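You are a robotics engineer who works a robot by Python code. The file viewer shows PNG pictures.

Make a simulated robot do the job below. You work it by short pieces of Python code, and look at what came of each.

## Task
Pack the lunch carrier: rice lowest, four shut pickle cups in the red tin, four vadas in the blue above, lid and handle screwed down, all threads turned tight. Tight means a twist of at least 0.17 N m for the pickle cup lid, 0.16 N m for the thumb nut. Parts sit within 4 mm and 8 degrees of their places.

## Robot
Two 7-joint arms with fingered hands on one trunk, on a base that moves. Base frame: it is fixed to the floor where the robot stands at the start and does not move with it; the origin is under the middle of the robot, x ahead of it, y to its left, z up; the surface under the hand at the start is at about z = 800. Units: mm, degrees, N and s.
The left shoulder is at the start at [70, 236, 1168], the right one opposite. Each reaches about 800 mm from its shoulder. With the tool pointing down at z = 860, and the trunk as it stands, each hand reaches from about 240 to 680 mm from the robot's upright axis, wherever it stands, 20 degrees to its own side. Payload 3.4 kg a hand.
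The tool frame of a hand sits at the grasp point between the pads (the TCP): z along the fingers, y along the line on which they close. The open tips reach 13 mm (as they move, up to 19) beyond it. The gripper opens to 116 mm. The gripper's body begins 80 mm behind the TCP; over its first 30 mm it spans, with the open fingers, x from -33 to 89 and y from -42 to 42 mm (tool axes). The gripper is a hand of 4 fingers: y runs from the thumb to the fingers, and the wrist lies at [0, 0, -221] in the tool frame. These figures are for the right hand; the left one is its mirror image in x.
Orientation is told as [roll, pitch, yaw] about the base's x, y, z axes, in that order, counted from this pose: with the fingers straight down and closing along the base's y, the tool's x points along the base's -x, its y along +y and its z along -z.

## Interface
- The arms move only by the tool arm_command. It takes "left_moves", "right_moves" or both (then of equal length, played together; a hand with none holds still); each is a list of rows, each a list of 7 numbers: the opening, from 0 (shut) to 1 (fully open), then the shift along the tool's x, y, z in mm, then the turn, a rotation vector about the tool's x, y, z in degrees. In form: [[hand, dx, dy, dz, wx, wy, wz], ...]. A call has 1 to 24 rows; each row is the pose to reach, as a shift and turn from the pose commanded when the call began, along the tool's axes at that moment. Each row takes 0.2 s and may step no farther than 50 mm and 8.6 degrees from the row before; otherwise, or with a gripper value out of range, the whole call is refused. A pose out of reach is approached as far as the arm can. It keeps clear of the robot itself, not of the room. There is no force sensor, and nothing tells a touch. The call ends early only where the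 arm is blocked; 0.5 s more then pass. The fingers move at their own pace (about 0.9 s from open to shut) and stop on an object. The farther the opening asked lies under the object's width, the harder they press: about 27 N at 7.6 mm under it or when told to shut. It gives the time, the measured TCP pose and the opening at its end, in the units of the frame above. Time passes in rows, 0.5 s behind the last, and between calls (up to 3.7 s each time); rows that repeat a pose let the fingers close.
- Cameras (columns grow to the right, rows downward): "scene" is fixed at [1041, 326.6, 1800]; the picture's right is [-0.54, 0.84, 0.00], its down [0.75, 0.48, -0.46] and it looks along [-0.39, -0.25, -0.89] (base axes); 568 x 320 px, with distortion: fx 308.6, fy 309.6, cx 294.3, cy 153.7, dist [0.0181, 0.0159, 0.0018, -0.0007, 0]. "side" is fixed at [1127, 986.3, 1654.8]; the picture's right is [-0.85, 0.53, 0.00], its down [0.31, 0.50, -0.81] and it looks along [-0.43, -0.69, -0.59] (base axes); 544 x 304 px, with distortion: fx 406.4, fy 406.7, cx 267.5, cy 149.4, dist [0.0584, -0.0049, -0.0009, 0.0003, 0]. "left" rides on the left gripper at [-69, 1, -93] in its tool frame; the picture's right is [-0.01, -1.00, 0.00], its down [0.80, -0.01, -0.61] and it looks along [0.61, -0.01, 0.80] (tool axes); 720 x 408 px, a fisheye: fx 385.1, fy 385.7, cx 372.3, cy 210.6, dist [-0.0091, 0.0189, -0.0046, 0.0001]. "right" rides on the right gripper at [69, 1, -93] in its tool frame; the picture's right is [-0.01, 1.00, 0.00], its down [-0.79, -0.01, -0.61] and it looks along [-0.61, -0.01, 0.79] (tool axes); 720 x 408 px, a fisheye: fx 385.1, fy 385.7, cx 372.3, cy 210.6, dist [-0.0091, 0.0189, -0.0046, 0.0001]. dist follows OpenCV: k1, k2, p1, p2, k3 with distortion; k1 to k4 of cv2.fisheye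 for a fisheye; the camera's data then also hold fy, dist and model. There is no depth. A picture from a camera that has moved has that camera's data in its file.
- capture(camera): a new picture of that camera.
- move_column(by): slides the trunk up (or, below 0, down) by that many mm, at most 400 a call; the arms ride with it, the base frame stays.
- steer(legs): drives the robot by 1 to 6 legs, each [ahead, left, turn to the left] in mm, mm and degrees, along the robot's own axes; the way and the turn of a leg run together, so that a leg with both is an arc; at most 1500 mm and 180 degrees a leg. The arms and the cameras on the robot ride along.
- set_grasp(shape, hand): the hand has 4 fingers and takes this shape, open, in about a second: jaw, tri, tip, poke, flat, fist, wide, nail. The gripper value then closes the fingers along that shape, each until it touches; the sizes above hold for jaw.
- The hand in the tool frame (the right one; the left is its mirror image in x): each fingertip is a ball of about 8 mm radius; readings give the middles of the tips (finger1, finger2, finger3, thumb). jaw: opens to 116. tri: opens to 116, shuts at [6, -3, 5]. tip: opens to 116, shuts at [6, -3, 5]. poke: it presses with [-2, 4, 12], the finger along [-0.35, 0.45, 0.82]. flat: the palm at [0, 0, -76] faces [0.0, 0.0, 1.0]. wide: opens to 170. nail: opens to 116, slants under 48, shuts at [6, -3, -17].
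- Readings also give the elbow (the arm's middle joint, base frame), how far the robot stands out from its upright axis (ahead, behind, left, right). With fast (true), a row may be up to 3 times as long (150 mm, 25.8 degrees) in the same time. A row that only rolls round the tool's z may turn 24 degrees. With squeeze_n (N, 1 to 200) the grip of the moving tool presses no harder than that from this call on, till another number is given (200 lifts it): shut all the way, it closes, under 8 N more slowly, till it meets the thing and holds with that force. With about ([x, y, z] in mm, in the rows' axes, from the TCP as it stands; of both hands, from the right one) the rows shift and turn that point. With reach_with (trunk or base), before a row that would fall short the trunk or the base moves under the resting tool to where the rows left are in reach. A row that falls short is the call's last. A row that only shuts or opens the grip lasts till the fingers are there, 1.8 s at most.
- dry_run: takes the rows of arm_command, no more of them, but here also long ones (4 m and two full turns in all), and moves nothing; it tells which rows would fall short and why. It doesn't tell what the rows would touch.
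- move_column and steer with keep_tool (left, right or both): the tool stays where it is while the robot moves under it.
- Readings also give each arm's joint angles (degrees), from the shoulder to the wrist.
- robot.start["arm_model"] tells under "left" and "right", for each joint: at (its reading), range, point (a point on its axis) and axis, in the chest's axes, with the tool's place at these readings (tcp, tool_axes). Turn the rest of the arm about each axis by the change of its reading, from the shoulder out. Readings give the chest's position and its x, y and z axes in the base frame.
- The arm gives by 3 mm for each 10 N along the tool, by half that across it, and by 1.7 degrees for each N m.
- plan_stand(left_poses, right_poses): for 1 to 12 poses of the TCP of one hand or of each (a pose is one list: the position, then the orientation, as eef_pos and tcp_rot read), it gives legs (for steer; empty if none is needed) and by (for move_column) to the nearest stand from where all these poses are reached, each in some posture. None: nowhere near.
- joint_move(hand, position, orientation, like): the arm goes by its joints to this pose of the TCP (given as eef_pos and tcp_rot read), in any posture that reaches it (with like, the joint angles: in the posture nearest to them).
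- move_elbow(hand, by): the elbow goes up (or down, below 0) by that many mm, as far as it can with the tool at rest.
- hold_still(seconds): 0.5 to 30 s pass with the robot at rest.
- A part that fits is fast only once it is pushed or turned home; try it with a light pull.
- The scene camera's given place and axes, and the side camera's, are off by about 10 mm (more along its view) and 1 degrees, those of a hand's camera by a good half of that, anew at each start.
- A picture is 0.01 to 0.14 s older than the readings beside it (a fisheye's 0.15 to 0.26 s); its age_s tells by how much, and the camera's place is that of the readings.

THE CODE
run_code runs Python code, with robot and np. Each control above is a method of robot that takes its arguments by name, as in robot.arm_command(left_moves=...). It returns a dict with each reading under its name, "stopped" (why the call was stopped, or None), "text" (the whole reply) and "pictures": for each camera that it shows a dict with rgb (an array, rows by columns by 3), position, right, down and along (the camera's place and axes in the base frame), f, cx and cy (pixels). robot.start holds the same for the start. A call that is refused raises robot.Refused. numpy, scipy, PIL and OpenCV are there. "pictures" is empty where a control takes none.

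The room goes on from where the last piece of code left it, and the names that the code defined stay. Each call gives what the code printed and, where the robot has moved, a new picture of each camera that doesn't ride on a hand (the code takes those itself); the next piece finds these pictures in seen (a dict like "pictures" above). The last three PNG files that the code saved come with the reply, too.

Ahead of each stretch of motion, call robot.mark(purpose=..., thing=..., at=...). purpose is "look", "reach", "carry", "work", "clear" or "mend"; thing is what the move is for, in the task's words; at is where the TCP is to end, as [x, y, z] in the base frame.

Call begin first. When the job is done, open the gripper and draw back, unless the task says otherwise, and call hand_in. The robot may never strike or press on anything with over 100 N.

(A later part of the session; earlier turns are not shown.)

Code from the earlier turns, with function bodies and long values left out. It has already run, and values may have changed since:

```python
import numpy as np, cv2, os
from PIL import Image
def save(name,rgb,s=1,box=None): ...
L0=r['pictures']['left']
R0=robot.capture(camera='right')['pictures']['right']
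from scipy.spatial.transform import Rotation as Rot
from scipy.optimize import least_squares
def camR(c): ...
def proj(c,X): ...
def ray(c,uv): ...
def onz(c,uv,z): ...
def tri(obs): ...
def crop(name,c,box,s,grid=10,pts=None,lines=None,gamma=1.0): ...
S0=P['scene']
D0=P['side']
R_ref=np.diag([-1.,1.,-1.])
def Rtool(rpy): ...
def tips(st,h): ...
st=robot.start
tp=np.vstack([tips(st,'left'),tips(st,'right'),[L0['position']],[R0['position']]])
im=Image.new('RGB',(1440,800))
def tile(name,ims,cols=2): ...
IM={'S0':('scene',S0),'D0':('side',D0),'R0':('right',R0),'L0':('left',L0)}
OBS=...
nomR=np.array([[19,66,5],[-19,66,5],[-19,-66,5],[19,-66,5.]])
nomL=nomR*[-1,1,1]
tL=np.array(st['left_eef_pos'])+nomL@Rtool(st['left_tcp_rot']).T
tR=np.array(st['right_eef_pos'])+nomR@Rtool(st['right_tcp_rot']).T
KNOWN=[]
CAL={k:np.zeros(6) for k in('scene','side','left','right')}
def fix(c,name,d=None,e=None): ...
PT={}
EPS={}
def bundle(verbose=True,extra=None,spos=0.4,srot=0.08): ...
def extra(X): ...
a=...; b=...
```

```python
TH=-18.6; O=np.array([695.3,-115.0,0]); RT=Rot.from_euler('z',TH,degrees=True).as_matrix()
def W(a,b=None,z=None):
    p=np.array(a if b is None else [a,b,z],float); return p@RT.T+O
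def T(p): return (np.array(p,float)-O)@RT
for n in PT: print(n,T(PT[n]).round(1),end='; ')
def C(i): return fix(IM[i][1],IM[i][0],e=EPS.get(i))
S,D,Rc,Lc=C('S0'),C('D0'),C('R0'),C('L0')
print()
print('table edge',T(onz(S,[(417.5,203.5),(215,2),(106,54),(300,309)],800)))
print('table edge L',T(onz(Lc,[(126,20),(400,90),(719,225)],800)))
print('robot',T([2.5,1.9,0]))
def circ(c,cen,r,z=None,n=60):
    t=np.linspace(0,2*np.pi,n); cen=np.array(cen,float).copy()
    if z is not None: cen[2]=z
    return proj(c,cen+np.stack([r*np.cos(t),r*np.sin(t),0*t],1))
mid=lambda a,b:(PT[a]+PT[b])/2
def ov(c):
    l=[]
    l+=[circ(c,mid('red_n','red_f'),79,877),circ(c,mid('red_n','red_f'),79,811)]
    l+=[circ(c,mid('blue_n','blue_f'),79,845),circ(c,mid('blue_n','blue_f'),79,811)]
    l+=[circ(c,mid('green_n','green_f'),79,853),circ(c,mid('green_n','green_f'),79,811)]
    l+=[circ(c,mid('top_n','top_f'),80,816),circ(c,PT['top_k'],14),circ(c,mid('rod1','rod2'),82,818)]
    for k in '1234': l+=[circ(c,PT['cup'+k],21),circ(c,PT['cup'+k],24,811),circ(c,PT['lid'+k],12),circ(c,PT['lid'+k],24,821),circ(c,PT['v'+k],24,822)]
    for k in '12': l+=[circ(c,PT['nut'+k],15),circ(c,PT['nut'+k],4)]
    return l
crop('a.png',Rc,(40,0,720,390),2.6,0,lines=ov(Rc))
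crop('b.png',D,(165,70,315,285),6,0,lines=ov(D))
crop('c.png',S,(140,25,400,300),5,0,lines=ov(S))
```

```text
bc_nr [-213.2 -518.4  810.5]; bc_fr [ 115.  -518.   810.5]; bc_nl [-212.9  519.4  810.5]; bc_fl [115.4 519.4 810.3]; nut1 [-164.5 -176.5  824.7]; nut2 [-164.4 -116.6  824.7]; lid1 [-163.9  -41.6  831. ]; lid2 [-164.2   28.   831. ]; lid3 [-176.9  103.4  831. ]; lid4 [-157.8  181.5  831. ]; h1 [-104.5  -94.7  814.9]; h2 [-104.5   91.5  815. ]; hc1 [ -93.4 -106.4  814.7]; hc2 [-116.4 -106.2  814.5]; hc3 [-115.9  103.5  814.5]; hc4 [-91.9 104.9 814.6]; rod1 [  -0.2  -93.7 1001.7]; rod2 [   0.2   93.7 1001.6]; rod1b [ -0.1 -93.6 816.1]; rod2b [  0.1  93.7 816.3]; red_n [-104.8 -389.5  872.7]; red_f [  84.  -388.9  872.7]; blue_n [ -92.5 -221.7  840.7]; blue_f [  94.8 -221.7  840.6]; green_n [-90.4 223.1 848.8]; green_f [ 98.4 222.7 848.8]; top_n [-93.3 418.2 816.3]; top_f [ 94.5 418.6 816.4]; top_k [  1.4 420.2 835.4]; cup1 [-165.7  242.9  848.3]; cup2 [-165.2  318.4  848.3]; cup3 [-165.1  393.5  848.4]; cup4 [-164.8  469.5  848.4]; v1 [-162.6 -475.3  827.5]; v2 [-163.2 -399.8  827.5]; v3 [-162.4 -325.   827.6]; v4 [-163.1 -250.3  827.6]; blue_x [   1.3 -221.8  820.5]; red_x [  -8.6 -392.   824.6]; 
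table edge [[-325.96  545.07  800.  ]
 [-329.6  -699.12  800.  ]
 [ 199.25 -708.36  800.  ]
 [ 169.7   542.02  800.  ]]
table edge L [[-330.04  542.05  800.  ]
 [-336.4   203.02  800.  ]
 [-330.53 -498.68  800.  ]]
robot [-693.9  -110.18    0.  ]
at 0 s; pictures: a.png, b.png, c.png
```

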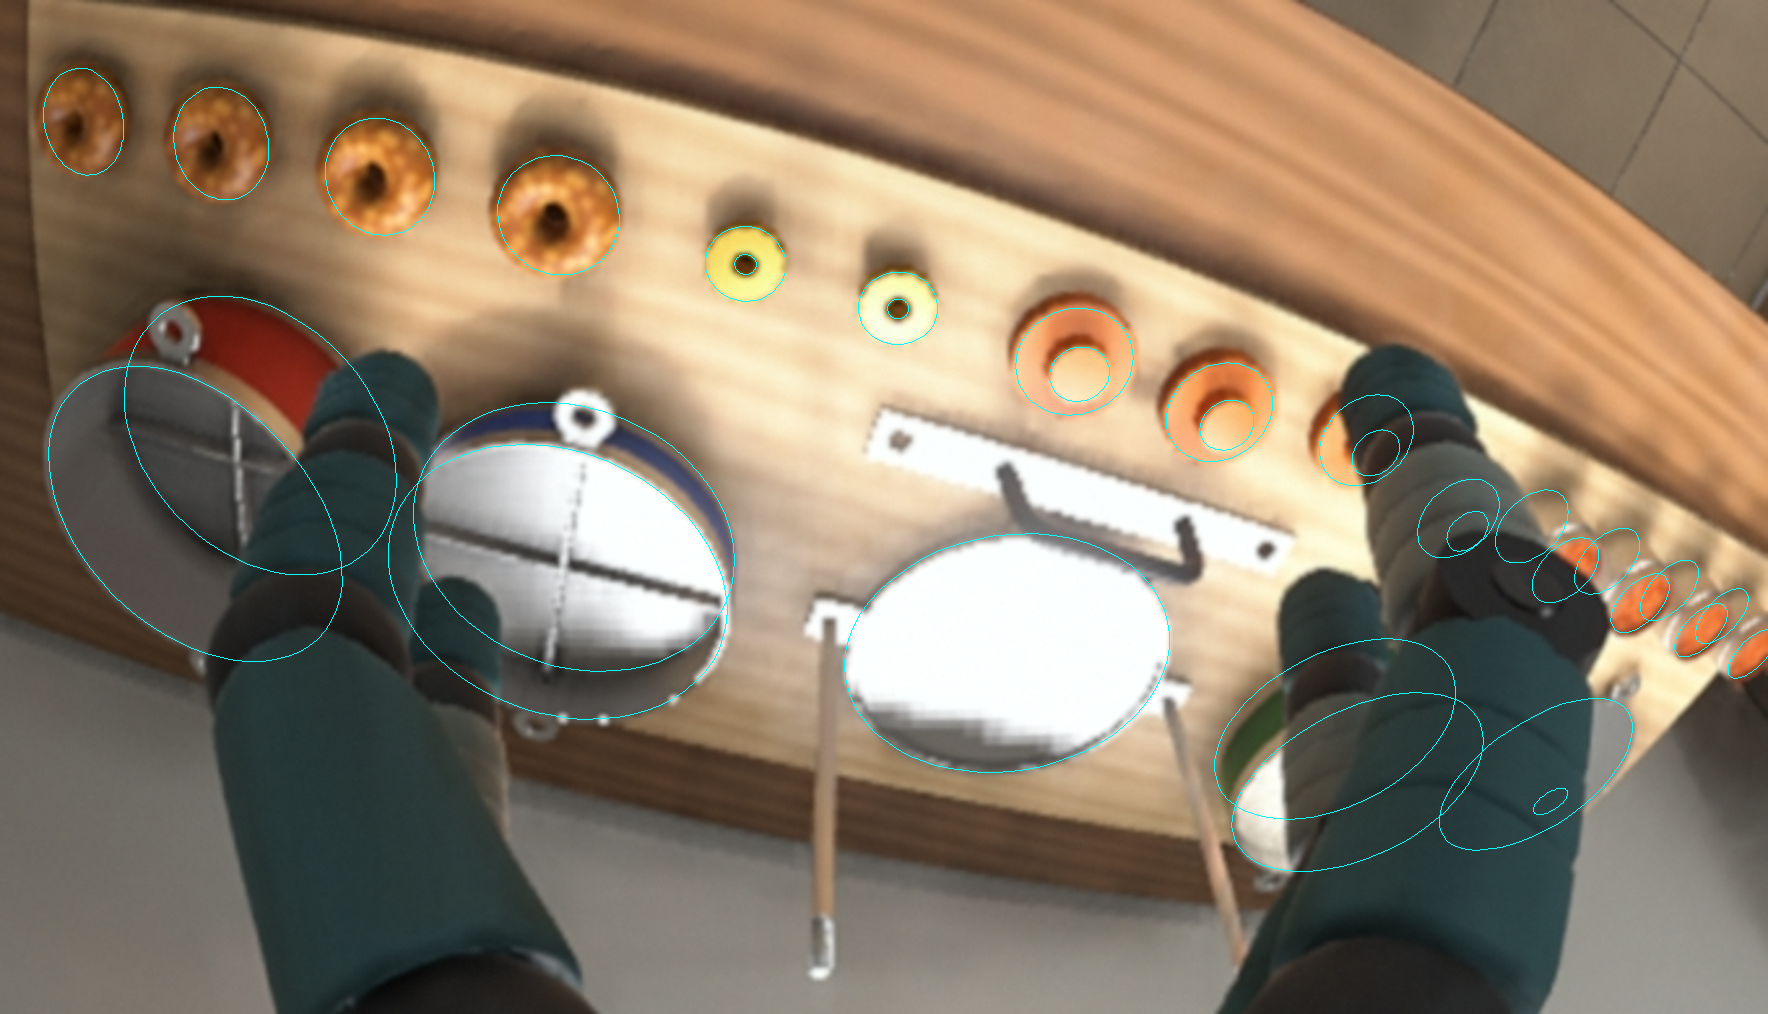

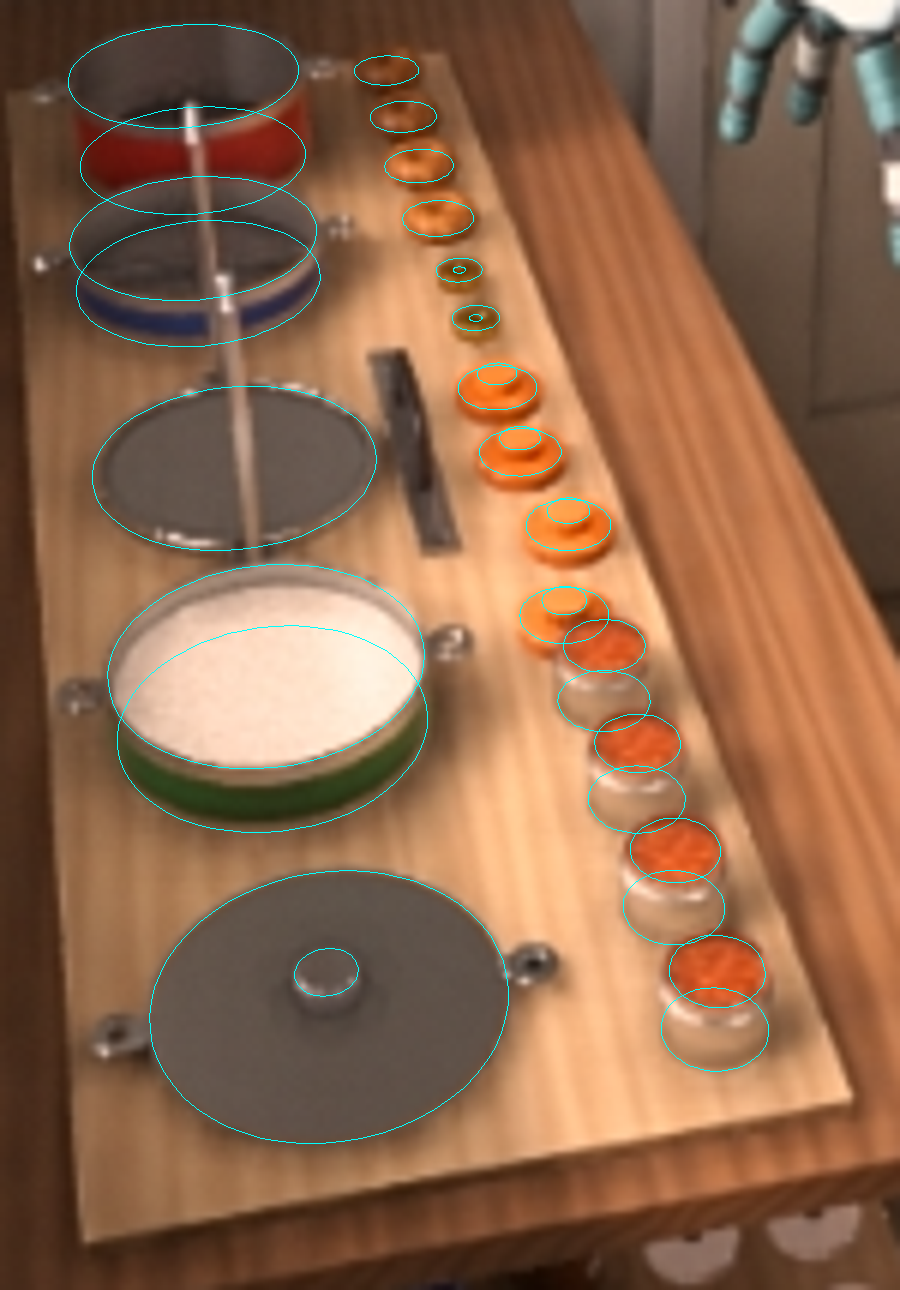

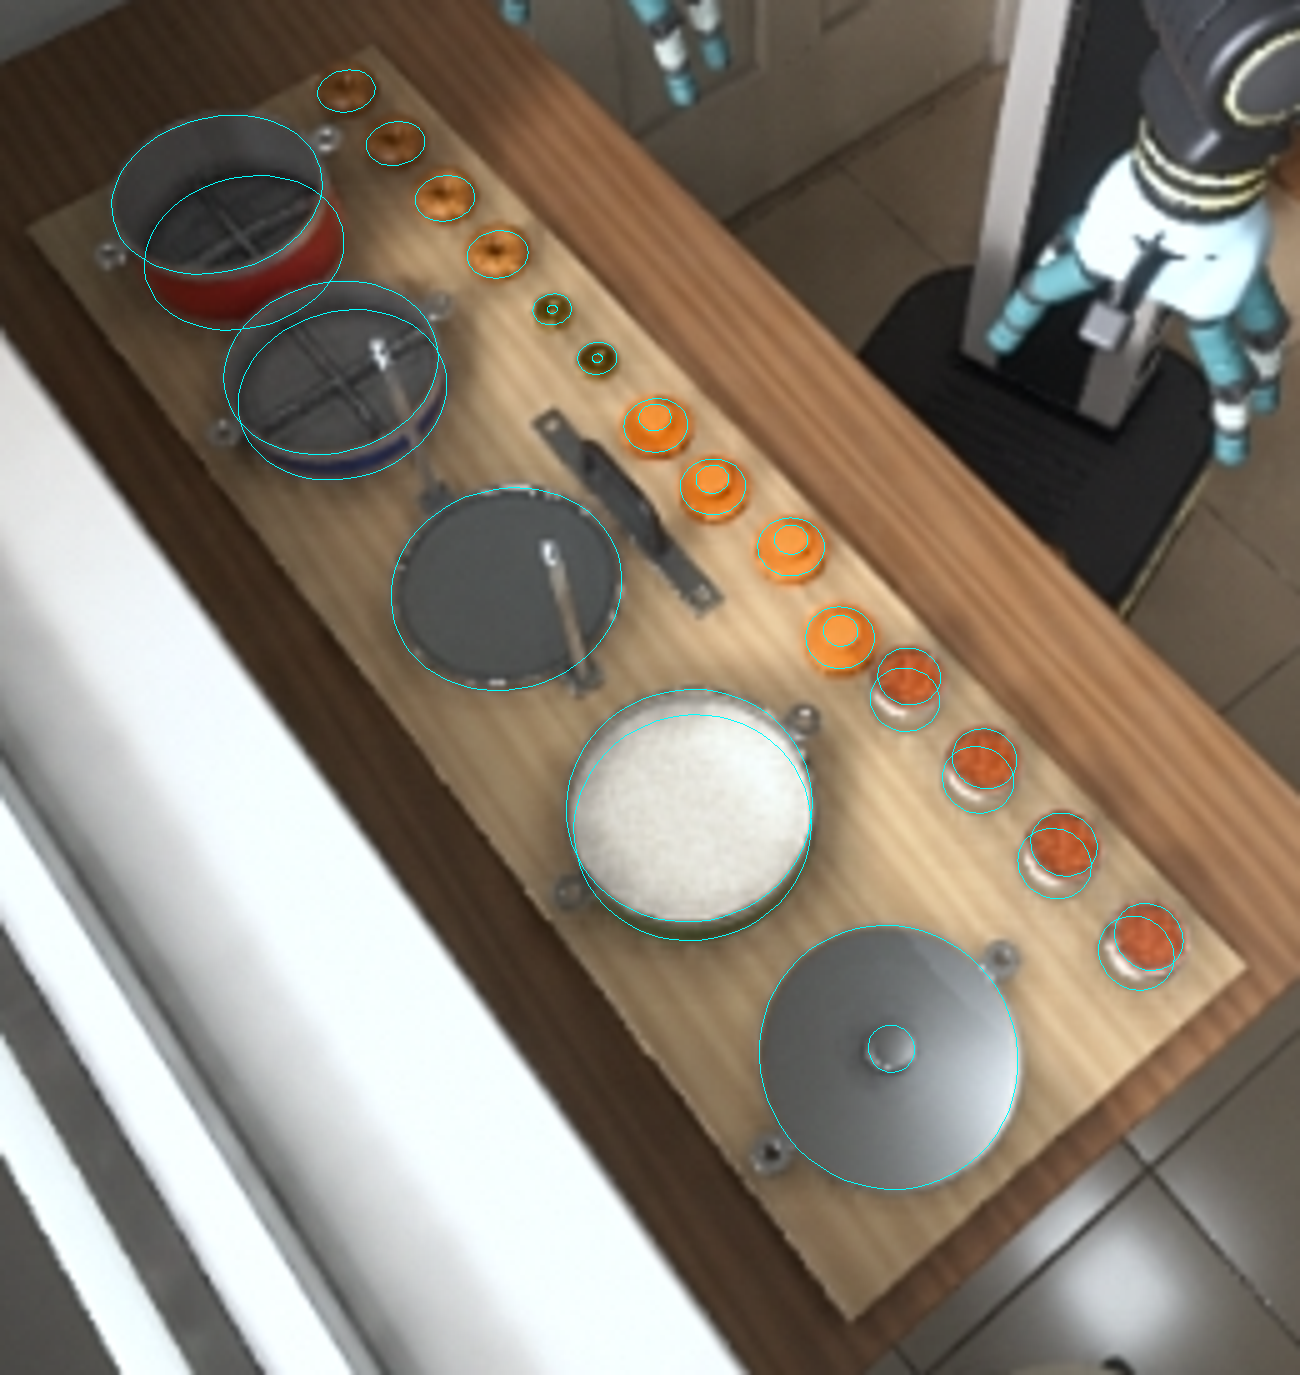

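```python
def rect(c,x0,x1,y0,y1,z,f=lambda p:p):
    p=[(x0,y0),(x1,y0),(x1,y1),(x0,y1),(x0,y0)]; o=[]
    for (a,b),(a2,b2) in zip(p[:-1],p[1:]):
        for t in np.linspace(0,1,12): o.append(f(np.array([a+(a2-a)*t,b+(b2-b)*t,z])))
    return proj(c,o)
crop('a.png',D,(230,140,450,304),6,10,gamma=.55)
crop('b.png',Lc,(340,60,560,260),5,20,gamma=.55)
crop('c.png',S,(270,40,440,200),6,10,gamma=.5)
```

```text
at 0 s; pictures: a.png, b.png, c.png
```

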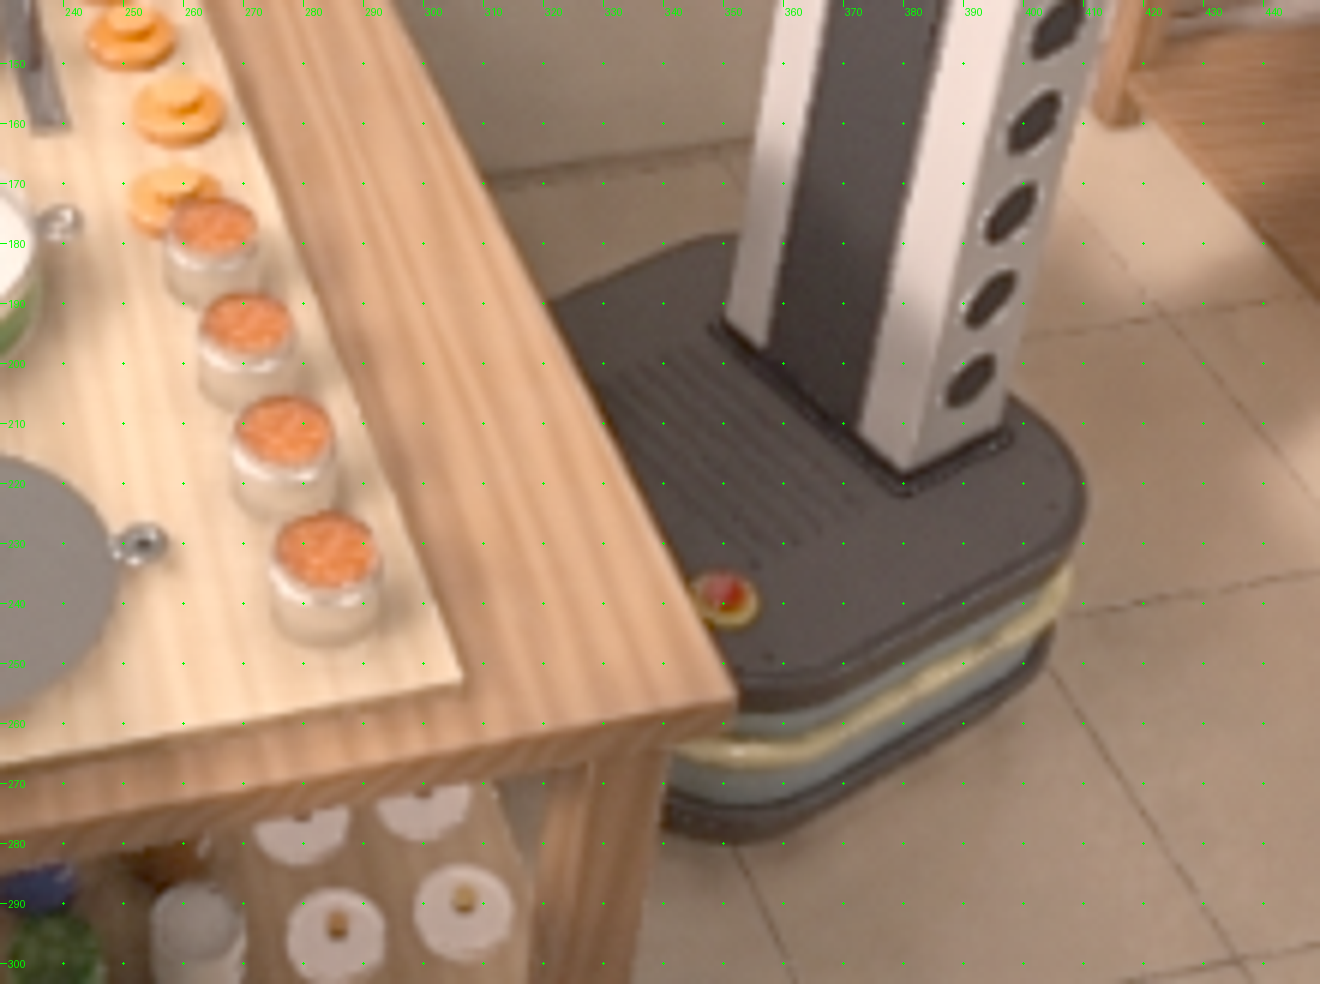

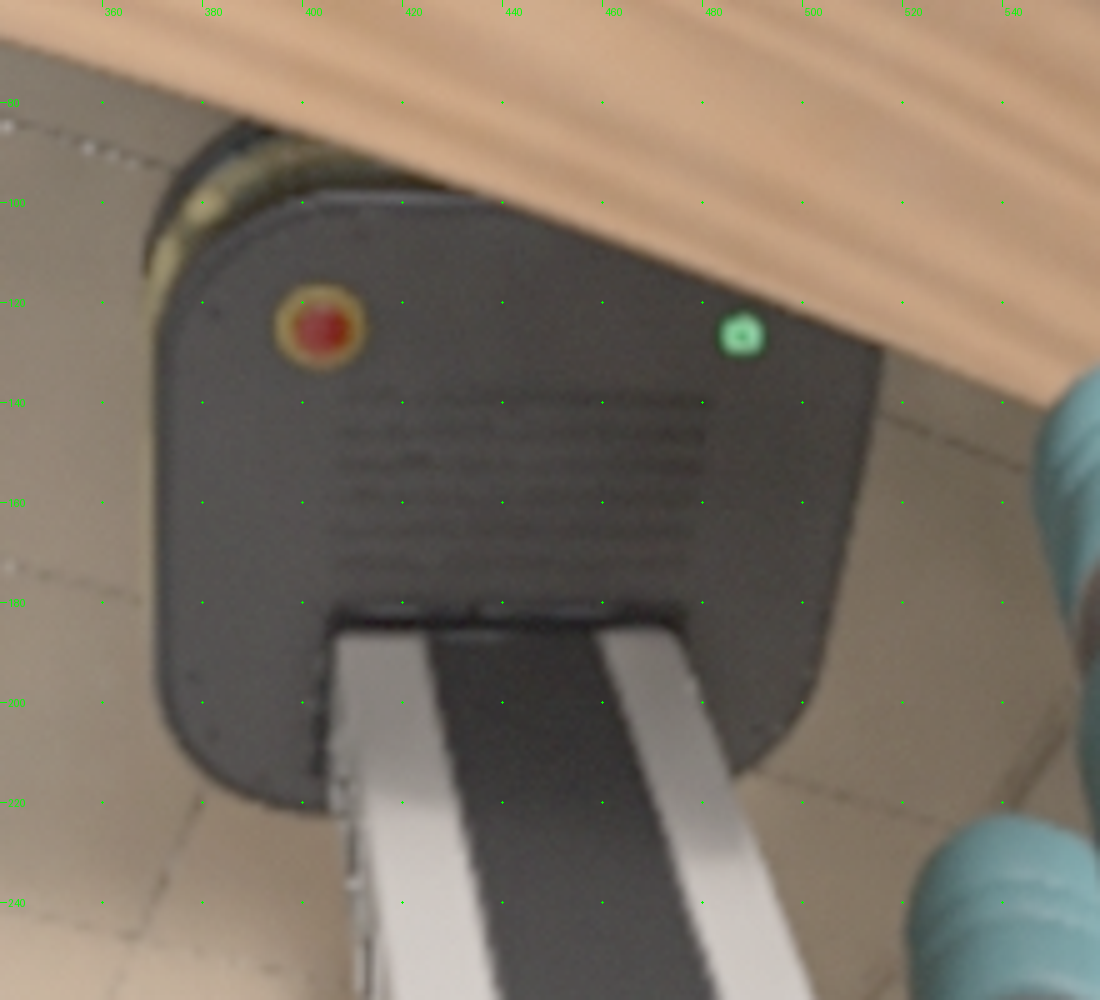

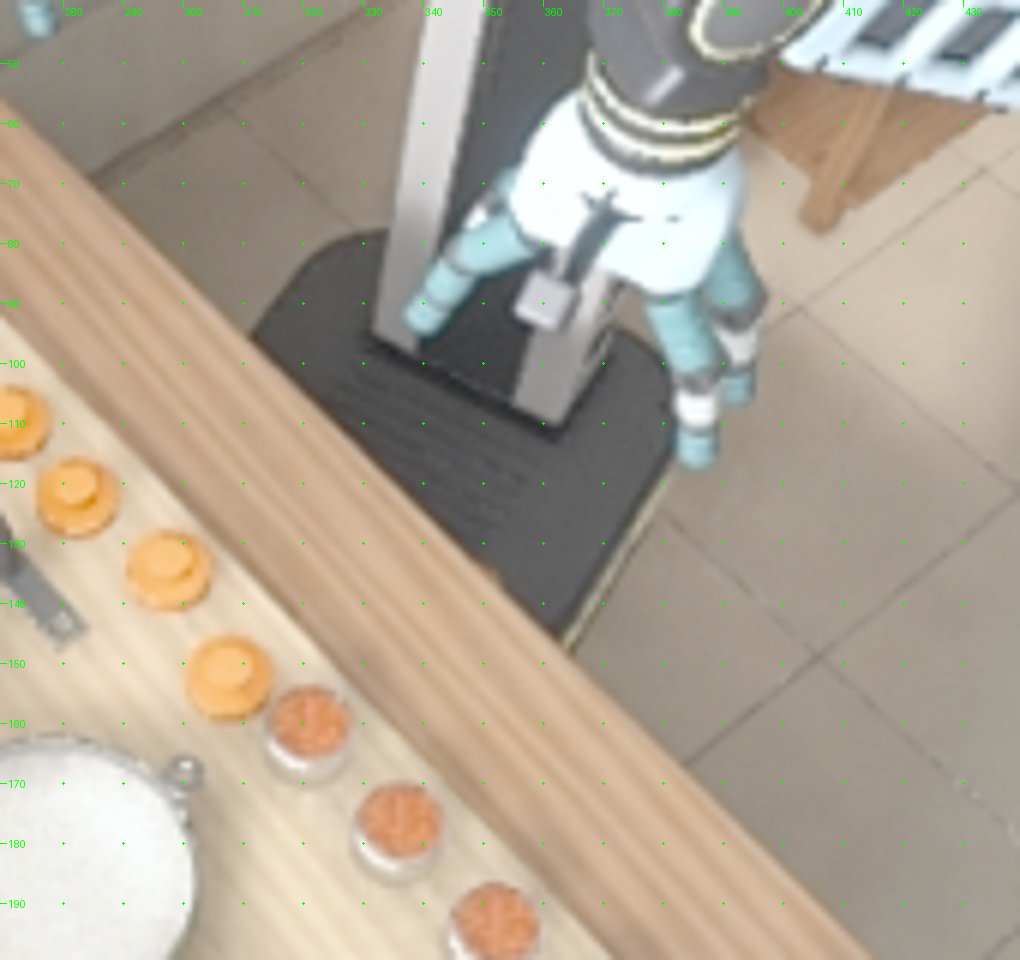

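```python
print('button',tri([(D,(350,238.5)),(Lc,(403.7,125.5))]))
print('column corner',tri([(D,(380.5,219.5)),(Lc,(406.5,185.5)),(S,(362,111))]))
for z in (190,200): print(z,'top outline',onz(Lc,[(405,98),(430,98),(371,140),(371,190),(400,221),(515,130),(503,195)],z).round(0).tolist())
print('bottom',onz(Lc,[(390,83),(375,97),(369,110)],25).round(0).tolist(), onz(Lc,[(400,88),(380,100)],120).round(0).tolist())
print('bottom D',onz(D,[(340,278),(352,280.5),(365,276),(402,253)],20).round(0).tolist())
# table leg: rays in table frame
for uv in [(341,262),(335,303),(325,303),(318,303),(328,268),(320,275),(312,272),(317,290)]:
    v=ray(D,uv)[0]@RT; p=T(D['position']); 
    print(uv,[ (p+v*(b-p[1])/v[1]).round(0).tolist() for b in (510,470)], (p+v*(200-p[2])/v[2]).round(0))
AM=robot.start['arm_model']
def fk(h,q):
    m=AM[h]; R=np.eye(3); t=np.zeros(3); pts=[]
    for j in range(7):
        p=np.array(m['point'][j]); ax=np.array(m['axis'][j]); ax=ax/np.linalg.norm(ax)
        pts.append(R@p+t)
        Rj=Rot.from_rotvec(ax*np.radians(q[j]-m['at'][j])).as_matrix()
        t=R@(p-Rj@p)+t; R=R@Rj
    return R@np.array(m['tcp'])+t, R@np.array(m['tool_axes']).T, np.array(pts)
for h in('left','right'):
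    p,R,pts=fk(h,st[h+'_joint angles']); print(p,R.round(2).tolist(),np.linalg.norm(pts[3]-pts[1]),np.linalg.norm(pts[5]-pts[3]))
    best=0
    for q4 in range(2,144,6):
        q=list(st[h+'_joint angles']); q[3]=q4; pts=fk(h,q)[2]; print(q4,round(np.linalg.norm(pts[5]-pts[1])),end='; ')
    print()
```

```text
button (array([141.53, 125.54, 253.58]), [[0.1, -0.0], [0.0, -0.1]])
column corner (array([-61.57, 107.07, 248.33]), [[-0.3, 0.1], [0.7, 0.0], [0.5, -0.0]])
190 top outline [[198.0, 119.0, 190.0], [199.0, 47.0, 190.0], [64.0, 215.0, 190.0], [-117.0, 217.0, 190.0], [-248.0, 118.0, 190.0], [105.0, -228.0, 190.0], [-140.0, -233.0, 190.0]]
200 top outline [[202.0, 119.0, 200.0], [203.0, 49.0, 200.0], [69.0, 215.0, 200.0], [-110.0, 217.0, 200.0], [-239.0, 119.0, 200.0], [110.0, -223.0, 200.0], [-133.0, -229.0, 200.0]]
bottom [[187.0, 152.0, 25.0], [139.0, 200.0, 25.0], [92.0, 221.0, 25.0]] [[204.0, 128.0, 120.0], [165.0, 187.0, 120.0]]
bottom D [[182.0, 143.0, 20.0], [143.0, 183.0, 20.0], [73.0, 196.0, 20.0], [-181.0, 188.0, 20.0]]
(341, 262) [[-321.0, 510.0, 731.0], [-344.0, 470.0, 676.0]] [-535.  125.  200.]
(335, 303) [[-324.0, 510.0, 538.0], [-347.0, 470.0, 471.0]] [-438.  307.  200.]
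(325, 303) [[-291.0, 510.0, 549.0], [-311.0, 470.0, 483.0]] [-399.  299.  200.]
(318, 303) [[-268.0, 510.0, 557.0], [-287.0, 470.0, 491.0]] [-372.  293.  200.]
(328, 268) [[-285.0, 510.0, 715.0], [-305.0, 470.0, 659.0]] [-469.  143.  200.]
(320, 275) [[-263.0, 510.0, 691.0], [-282.0, 470.0, 633.0]] [-423.  169.  200.]
(312, 272) [[-238.0, 510.0, 711.0], [-256.0, 470.0, 655.0]] [-395.  147.  200.]
(317, 290) [[-260.0, 510.0, 623.0], [-278.0, 470.0, 561.0]] [-387.  236.  200.]
[512.22 224.14 -40.54] [[-1.0, -0.0, 0.01], [-0.0, 1.0, -0.0], [-0.01, -0.0, -1.0]] 275.0393030712844 304.7782493352908
2 578; 8 580; 14 580; 20 578; 26 575; 32 570; 38 564; 44 557; 50 547; 56 537; 62 524; 68 511; 74 496; 80 479; 86 462; 92 443; 98 422; 104 401; 110 379; 116 355; 122 331; 128 306; 134 280; 140 253; 
[ 418.04 -181.59  -89.18] [[-1.0, -0.0, 0.01], [-0.0, 1.0, 0.0], [-0.01, 0.0, -1.0]] 275.0080915011468 304.89481741097137
2 578; 8 580; 14 580; 20 578; 26 575; 32 571; 38 564; 44 557; 50 547; 56 537; 62 524; 68 511; 74 496; 80 479; 86 462; 92 443; 98 422; 104 401; 110 379; 116 355; 122 331; 128 306; 134 280; 140 253;
at 0 s; pictures: none, as the robot has not moved
```

```python
print('top outline',onz(Lc,[(405,98),(430,98),(371,140),(371,190),(400,221),(515,130),(503,195)],240).round(0).tolist())
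print('stripe',onz(Lc,[(400,87),(380,97)],150).round(0).tolist())
def pose(a,b,z,yaw): return W(a,b,z).round(1).tolist()+[0,0,yaw]
for poses in ([pose(4,223,850,TH),pose(0,0,1050,TH+90),pose(0,0,856,TH+90)],[pose(0,0,1050,TH),pose(0,0,856,TH)]):
    for h in('left','right'):
        try: print(h,robot.plan_stand(**{h+'_poses':poses})['text'])
        except Exception as e: print(e)
import inspect
print([x for x in dir(robot) if not x.startswith('_')])
```

```text
top outline [[217.0, 123.0, 240.0], [218.0, 56.0, 240.0], [90.0, 216.0, 240.0], [-82.0, 217.0, 240.0], [-207.0, 123.0, 240.0], [129.0, -206.0, 240.0], [-105.0, -211.0, 240.0]]
stripe [[217.0, 130.0, 150.0], [186.0, 188.0, 150.0]]
left legs: [[75.0, 0.0, 0.0], [0.0, 0.0, -60.0]]
by: 0.0
right legs: [[150.0, 225.0, 0.0], [0.0, 0.0, 30.0]]
by: 0.0
left legs: [[75.0, 0.0, 0.0], [0.0, 0.0, -60.0]]
by: 0.0
right legs: [[75.0, 0.0, 0.0], [0.0, 0.0, 30.0]]
by: 0.0
['Refused', 'start']
at 0 s; pictures: scene, side
```

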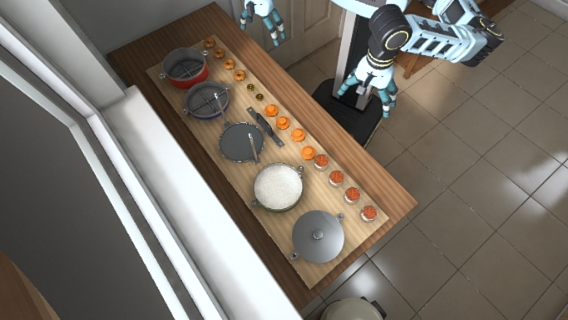

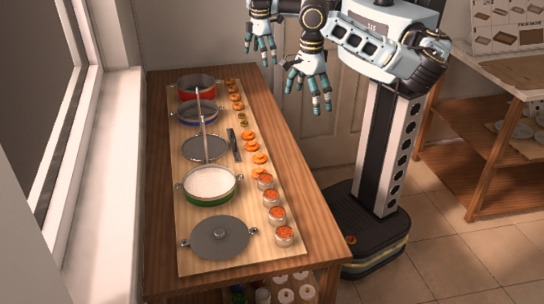

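```python
def after(legs,x=2.5,y=1.9,h=-0.1):
    for a,l,t in legs:
        th=np.radians(t); V=np.eye(2) if abs(th)<1e-6 else np.array([[np.sin(th),-(1-np.cos(th))],[1-np.cos(th),np.sin(th)]])/th
        c,s=np.cos(np.radians(h)),np.sin(np.radians(h)); d=np.array([[c,-s],[s,c]])@V@[a,l]; x+=d[0];y+=d[1];h+=t
    return T([x,y,0])[:2].round(0),round(h-TH,1)
for kw in [dict(right_poses=[pose(150,0,900,TH+90)]),dict(right_poses=[pose(230,0,900,TH+90)]),dict(right_poses=[pose(0,-50,900,TH+90)],left_poses=[pose(0,50,900,TH)]),
   dict(right_poses=[pose(4,223,835,TH+45),pose(0,0,1060,TH+135),pose(0,0,840,TH+135),pose(-10,-389,860,TH+45),pose(-165,470,860,TH+90),pose(-163,-475,825,TH)])]:
    r=robot.plan_stand(**kw); print(r['text'].replace('\n',' '), after(r['legs']) if r.get('legs') else None)
def shoulder(a,b,turn,h='right'):
    R=Rot.from_euler('z',turn,degrees=True).as_matrix(); return np.array([a,b,1168])+R@[66.4+3,-236 if h=='right' else 236,0]
sh=shoulder(-605,125,38); print(sh)
for n,p in dict(rice=(4,223,835),red=(-10,-389,860),blue=(1,-222,827),c_hi=(0,0,1060),c_lo=(0,0,840),cup4=(-165,470,865),v1=(-163,-475,828),lid=(0,418,835),l1=(-164,-42,835)).items():
    print(n,np.linalg.norm(np.array(p)+[0,0,221]-sh).round(0),end='; ')
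```

```text
legs: [[75.0, 0.0, 0.0], [0.0, 0.0, 60.0]] by: 0.0 (array([-623.,  -86.]), 78.5)
legs: None by: None None
legs: None by: None None
legs: None by: None None
[-405.02  -18.24 1168.  ]
rice 488.0; red 549.0; blue 470.0; c_hi 421.0; c_lo 419.0; cup4 550.0; v1 530.0; lid 606.0; l1 267.0;
at 0 s; pictures: scene, side
```

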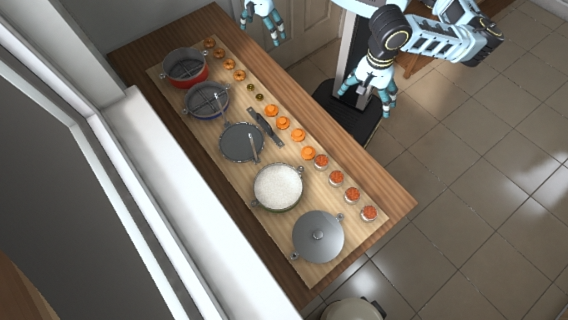

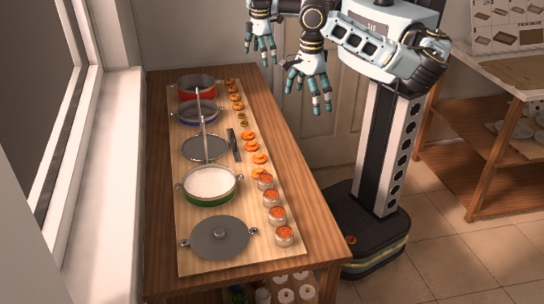

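```python
for kw in [dict(right_poses=[pose(a,b,930,TH+90)]) for a,b in [(170,0),(185,0),(200,0),(170,-200),(185,-200),(170,200),(185,200)]]+[dict(right_poses=[pose(a,-150,930,TH+90)],left_poses=[pose(a,150,930,TH)]) for a in(-40,-20,0,20)]:
    r=robot.plan_stand(**kw); print(r['text'].replace('\n',' '), after(r['legs']) if r.get('legs') else None)
```

```text
legs: None by: None None
legs: None by: None None
legs: None by: None None
legs: None by: None None
legs: None by: None None
legs: None by: None None
legs: None by: None None
legs: [[75.0, 0.0, 0.0], [0.0, 0.0, -15.0]] by: 0.0 (array([-623.,  -86.]), 3.5)
legs: [[75.0, 0.0, 0.0], [0.0, 0.0, -15.0]] by: 0.0 (array([-623.,  -86.]), 3.5)
legs: None by: None None
legs: None by: None None
at 0 s; pictures: scene, side
```

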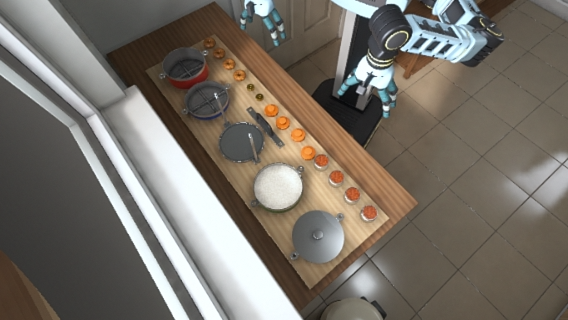

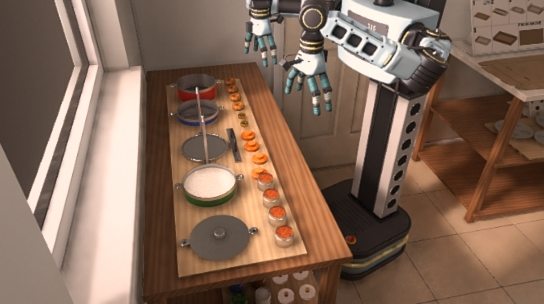

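```python
ST=dict(robot.start)
def upd(r):
    for k,v in r.items():
        if k not in('pictures',): ST[k]=v
    return r
def leg_to(a,b,turn):
    x,y,h=ST['robot x, y, heading']; d=W(a,b,0)[:2]-[x,y]; t=turn+TH-h; th=np.radians(t)
    c,s=np.cos(np.radians(h)),np.sin(np.radians(h)); d=np.array([[c,s],[-s,c]])@d
    V=np.eye(2) if abs(th)<1e-6 else np.array([[np.sin(th),-(1-np.cos(th))],[1-np.cos(th),np.sin(th)]])/th
    return [round(float(v),1) for v in np.linalg.solve(V,d)]+[round(float(t),1)]
lg=leg_to(-610,118,40); print(lg)
robot.mark(purpose='reach',thing='rice tin',at=W(4,223,835).round(0).tolist())
r=upd(robot.steer(legs=[lg])); print(r['text']); print(T(ST['robot x, y, heading'][:2]+[0]))
NI={'left':0,'right':0,'scene':0,'side':0}
def snap(name):
    c=robot.capture(camera=name)['pictures'][name]; NI[name]+=1
    i={'left':'L','right':'R','scene':'S','side':'D'}[name]+str(NI[name]); ALL[i]=(name,c,dict(ST)); return i
ALL={i:(IM[i][0],IM[i][1],dict(robot.start)) for i in IM}
def C(i): return fix(ALL[i][1],ALL[i][0],e=EPS.get(i))
i=snap('right'); j=snap('left'); print(i,j)
save('a.png',C(i)['rgb'],2); save('b.png',C(j)['rgb'],1.5)
```

```text
[185.8, 159.0, 21.5]
clock: 2.5
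left_eef_pos: [553.6, 584.4, 1124.9]
left_tcp_rot: [-0.1, 0.1, 21.3]
left_width: 116.0
left_shape: jaw
left_fingertips: [[-18.9, 66.1, 5.4], [18.9, 65.3, 5.3], [19.1, -67.0, 4.8], [-19.1, -66.3, 4.7]]
left_joint angles: [99.7, 39.2, -71.6, 79.7, -86.6, 115.3, -47.4]
left_elbow: [287.3, 654.9, 1215.5]
right_eef_pos: [611.6, 171.1, 1076.7]
right_tcp_rot: [0.0, 0.1, 21.2]
right_width: 115.9
right_shape: jaw
right_fingertips: [[18.7, 66.0, 5.3], [-19.1, 65.3, 4.3], [-18.4, -66.4, 4.9], [19.0, -65.6, 4.4]]
right_joint angles: [85.7, 46.2, -61.0, 110.1, -83.6, 115.3, 154.6]
right_elbow: [561.5, -99.9, 1164.9]
trunk travel left (down, up): [-675.0, 265.0]
robot x, y, heading: [149.1, 189.1, 21.3]
stands out: [614.0, 263.0, 460.0, 490.0]
chest position: [154.2, 188.3, 1168.3]
chest axes: [[0.9323, 0.3616, -0.0027], [-0.3616, 0.9323, 0.0004], [0.0026, 0.0006, 1.0]]
[-614.67  114.      0.  ]
R1 L1
at 2 s; pictures: scene, side, a.png, b.png
```

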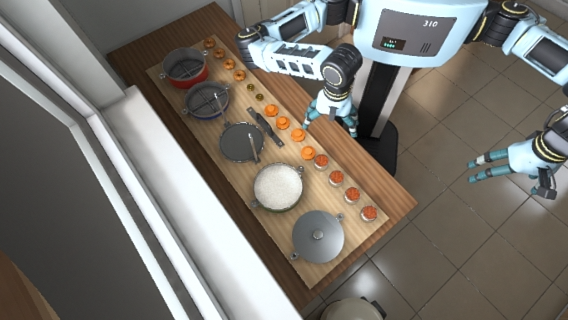

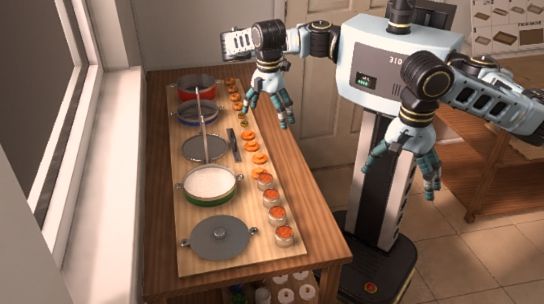

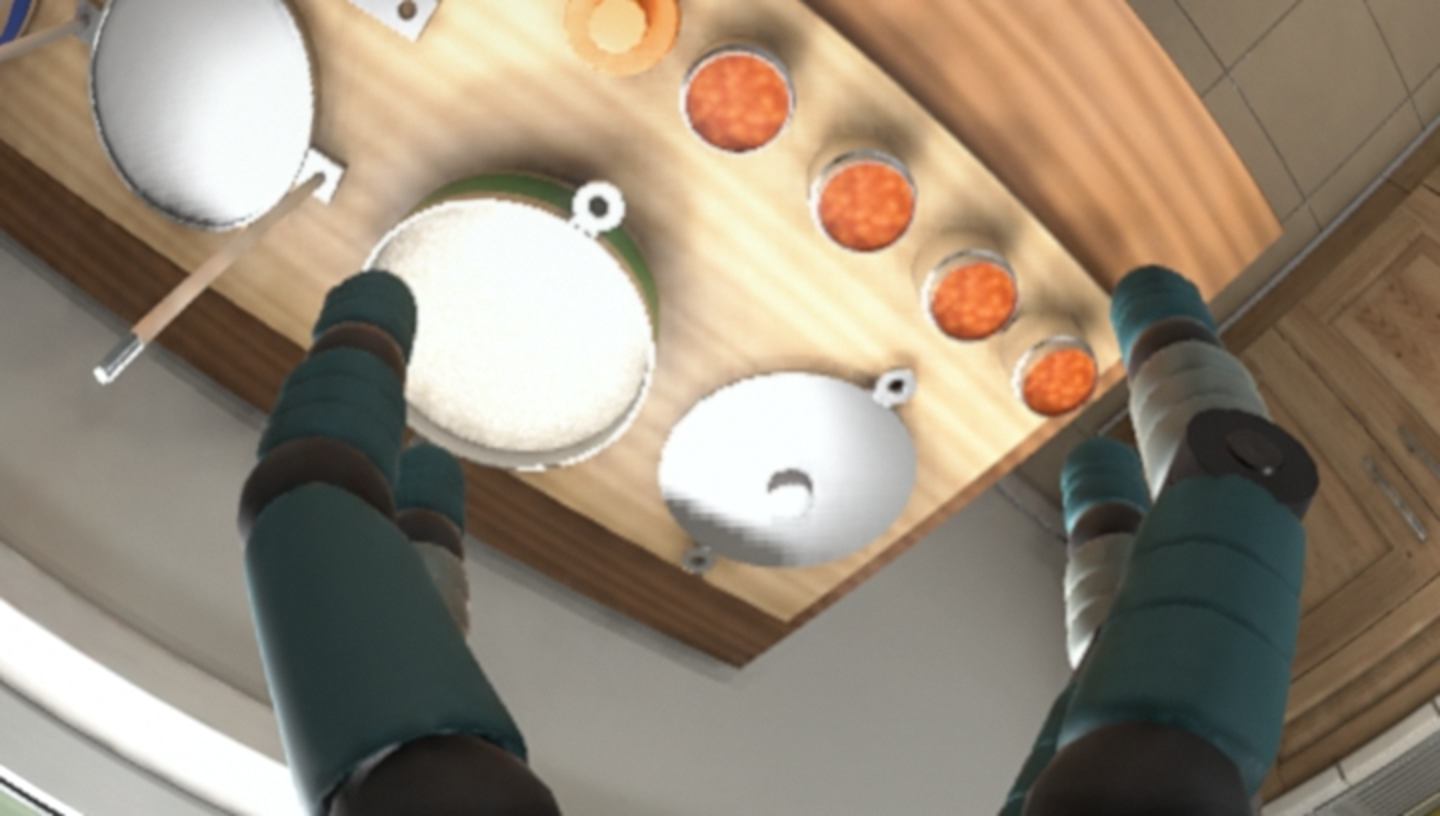

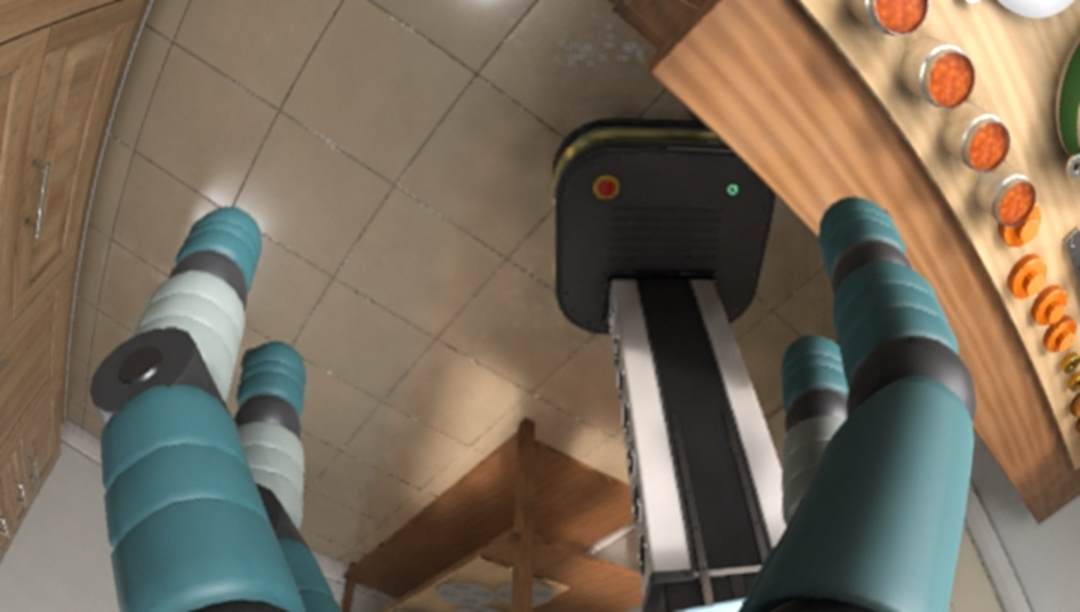

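```python
for i in ['R0','R1','L0','L1']:
    nm,c,s=ALL[i]; R=Rtool(s[nm+'_tcp_rot']); print(i,(np.array(c['position'])-s[nm+'_eef_pos'])@R,(camR(c)@R).round(4).tolist())
    p,Rk,_=fk(nm,s[nm+'_joint angles']); Rc_=np.array(s['chest axes']).T; print('   fk',Rc_@p+s['chest position']-s[nm+'_eef_pos'])
c=C('R1'); pts=proj(c,list(PT.values()))
crop('a.png',c,(0,0,360,250),4.4,20,pts=pts)
crop('b.png',c,(270,0,580,330),4.4,20,pts=pts)
c=C('L1'); crop('c.png',c,(540,0,720,290),5,20,pts=proj(c,list(PT.values())))
```

```text
R0 [ 67.2   0.5 -94.4] [[-0.0096, 1.0, -0.0002], [-0.7953, -0.0078, -0.6061], [-0.6061, -0.0056, 0.7954]]
   fk [-3.72  2.81  1.86]
R1 [ 67.7    1.74 -93.18] [[-0.0096, 1.0, -0.0009], [-0.7946, -0.0082, -0.607], [-0.607, -0.0051, 0.7947]]
   fk [-2.61 -1.34  1.21]
L0 [-68.24   0.6  -92.22] [[-0.0095, -1.0, -0.0007], [0.7951, -0.0071, -0.6065], [0.6065, -0.0063, 0.7951]]
   fk [-3.9   2.64  0.52]
L1 [-69.16   1.47 -93.12] [[-0.0078, -1.0, 0.003], [0.7953, -0.008, -0.6062], [0.6062, -0.0023, 0.7953]]
   fk [-3.01 -1.94  1.56]
at 2 s; pictures: a.png, b.png, c.png
```

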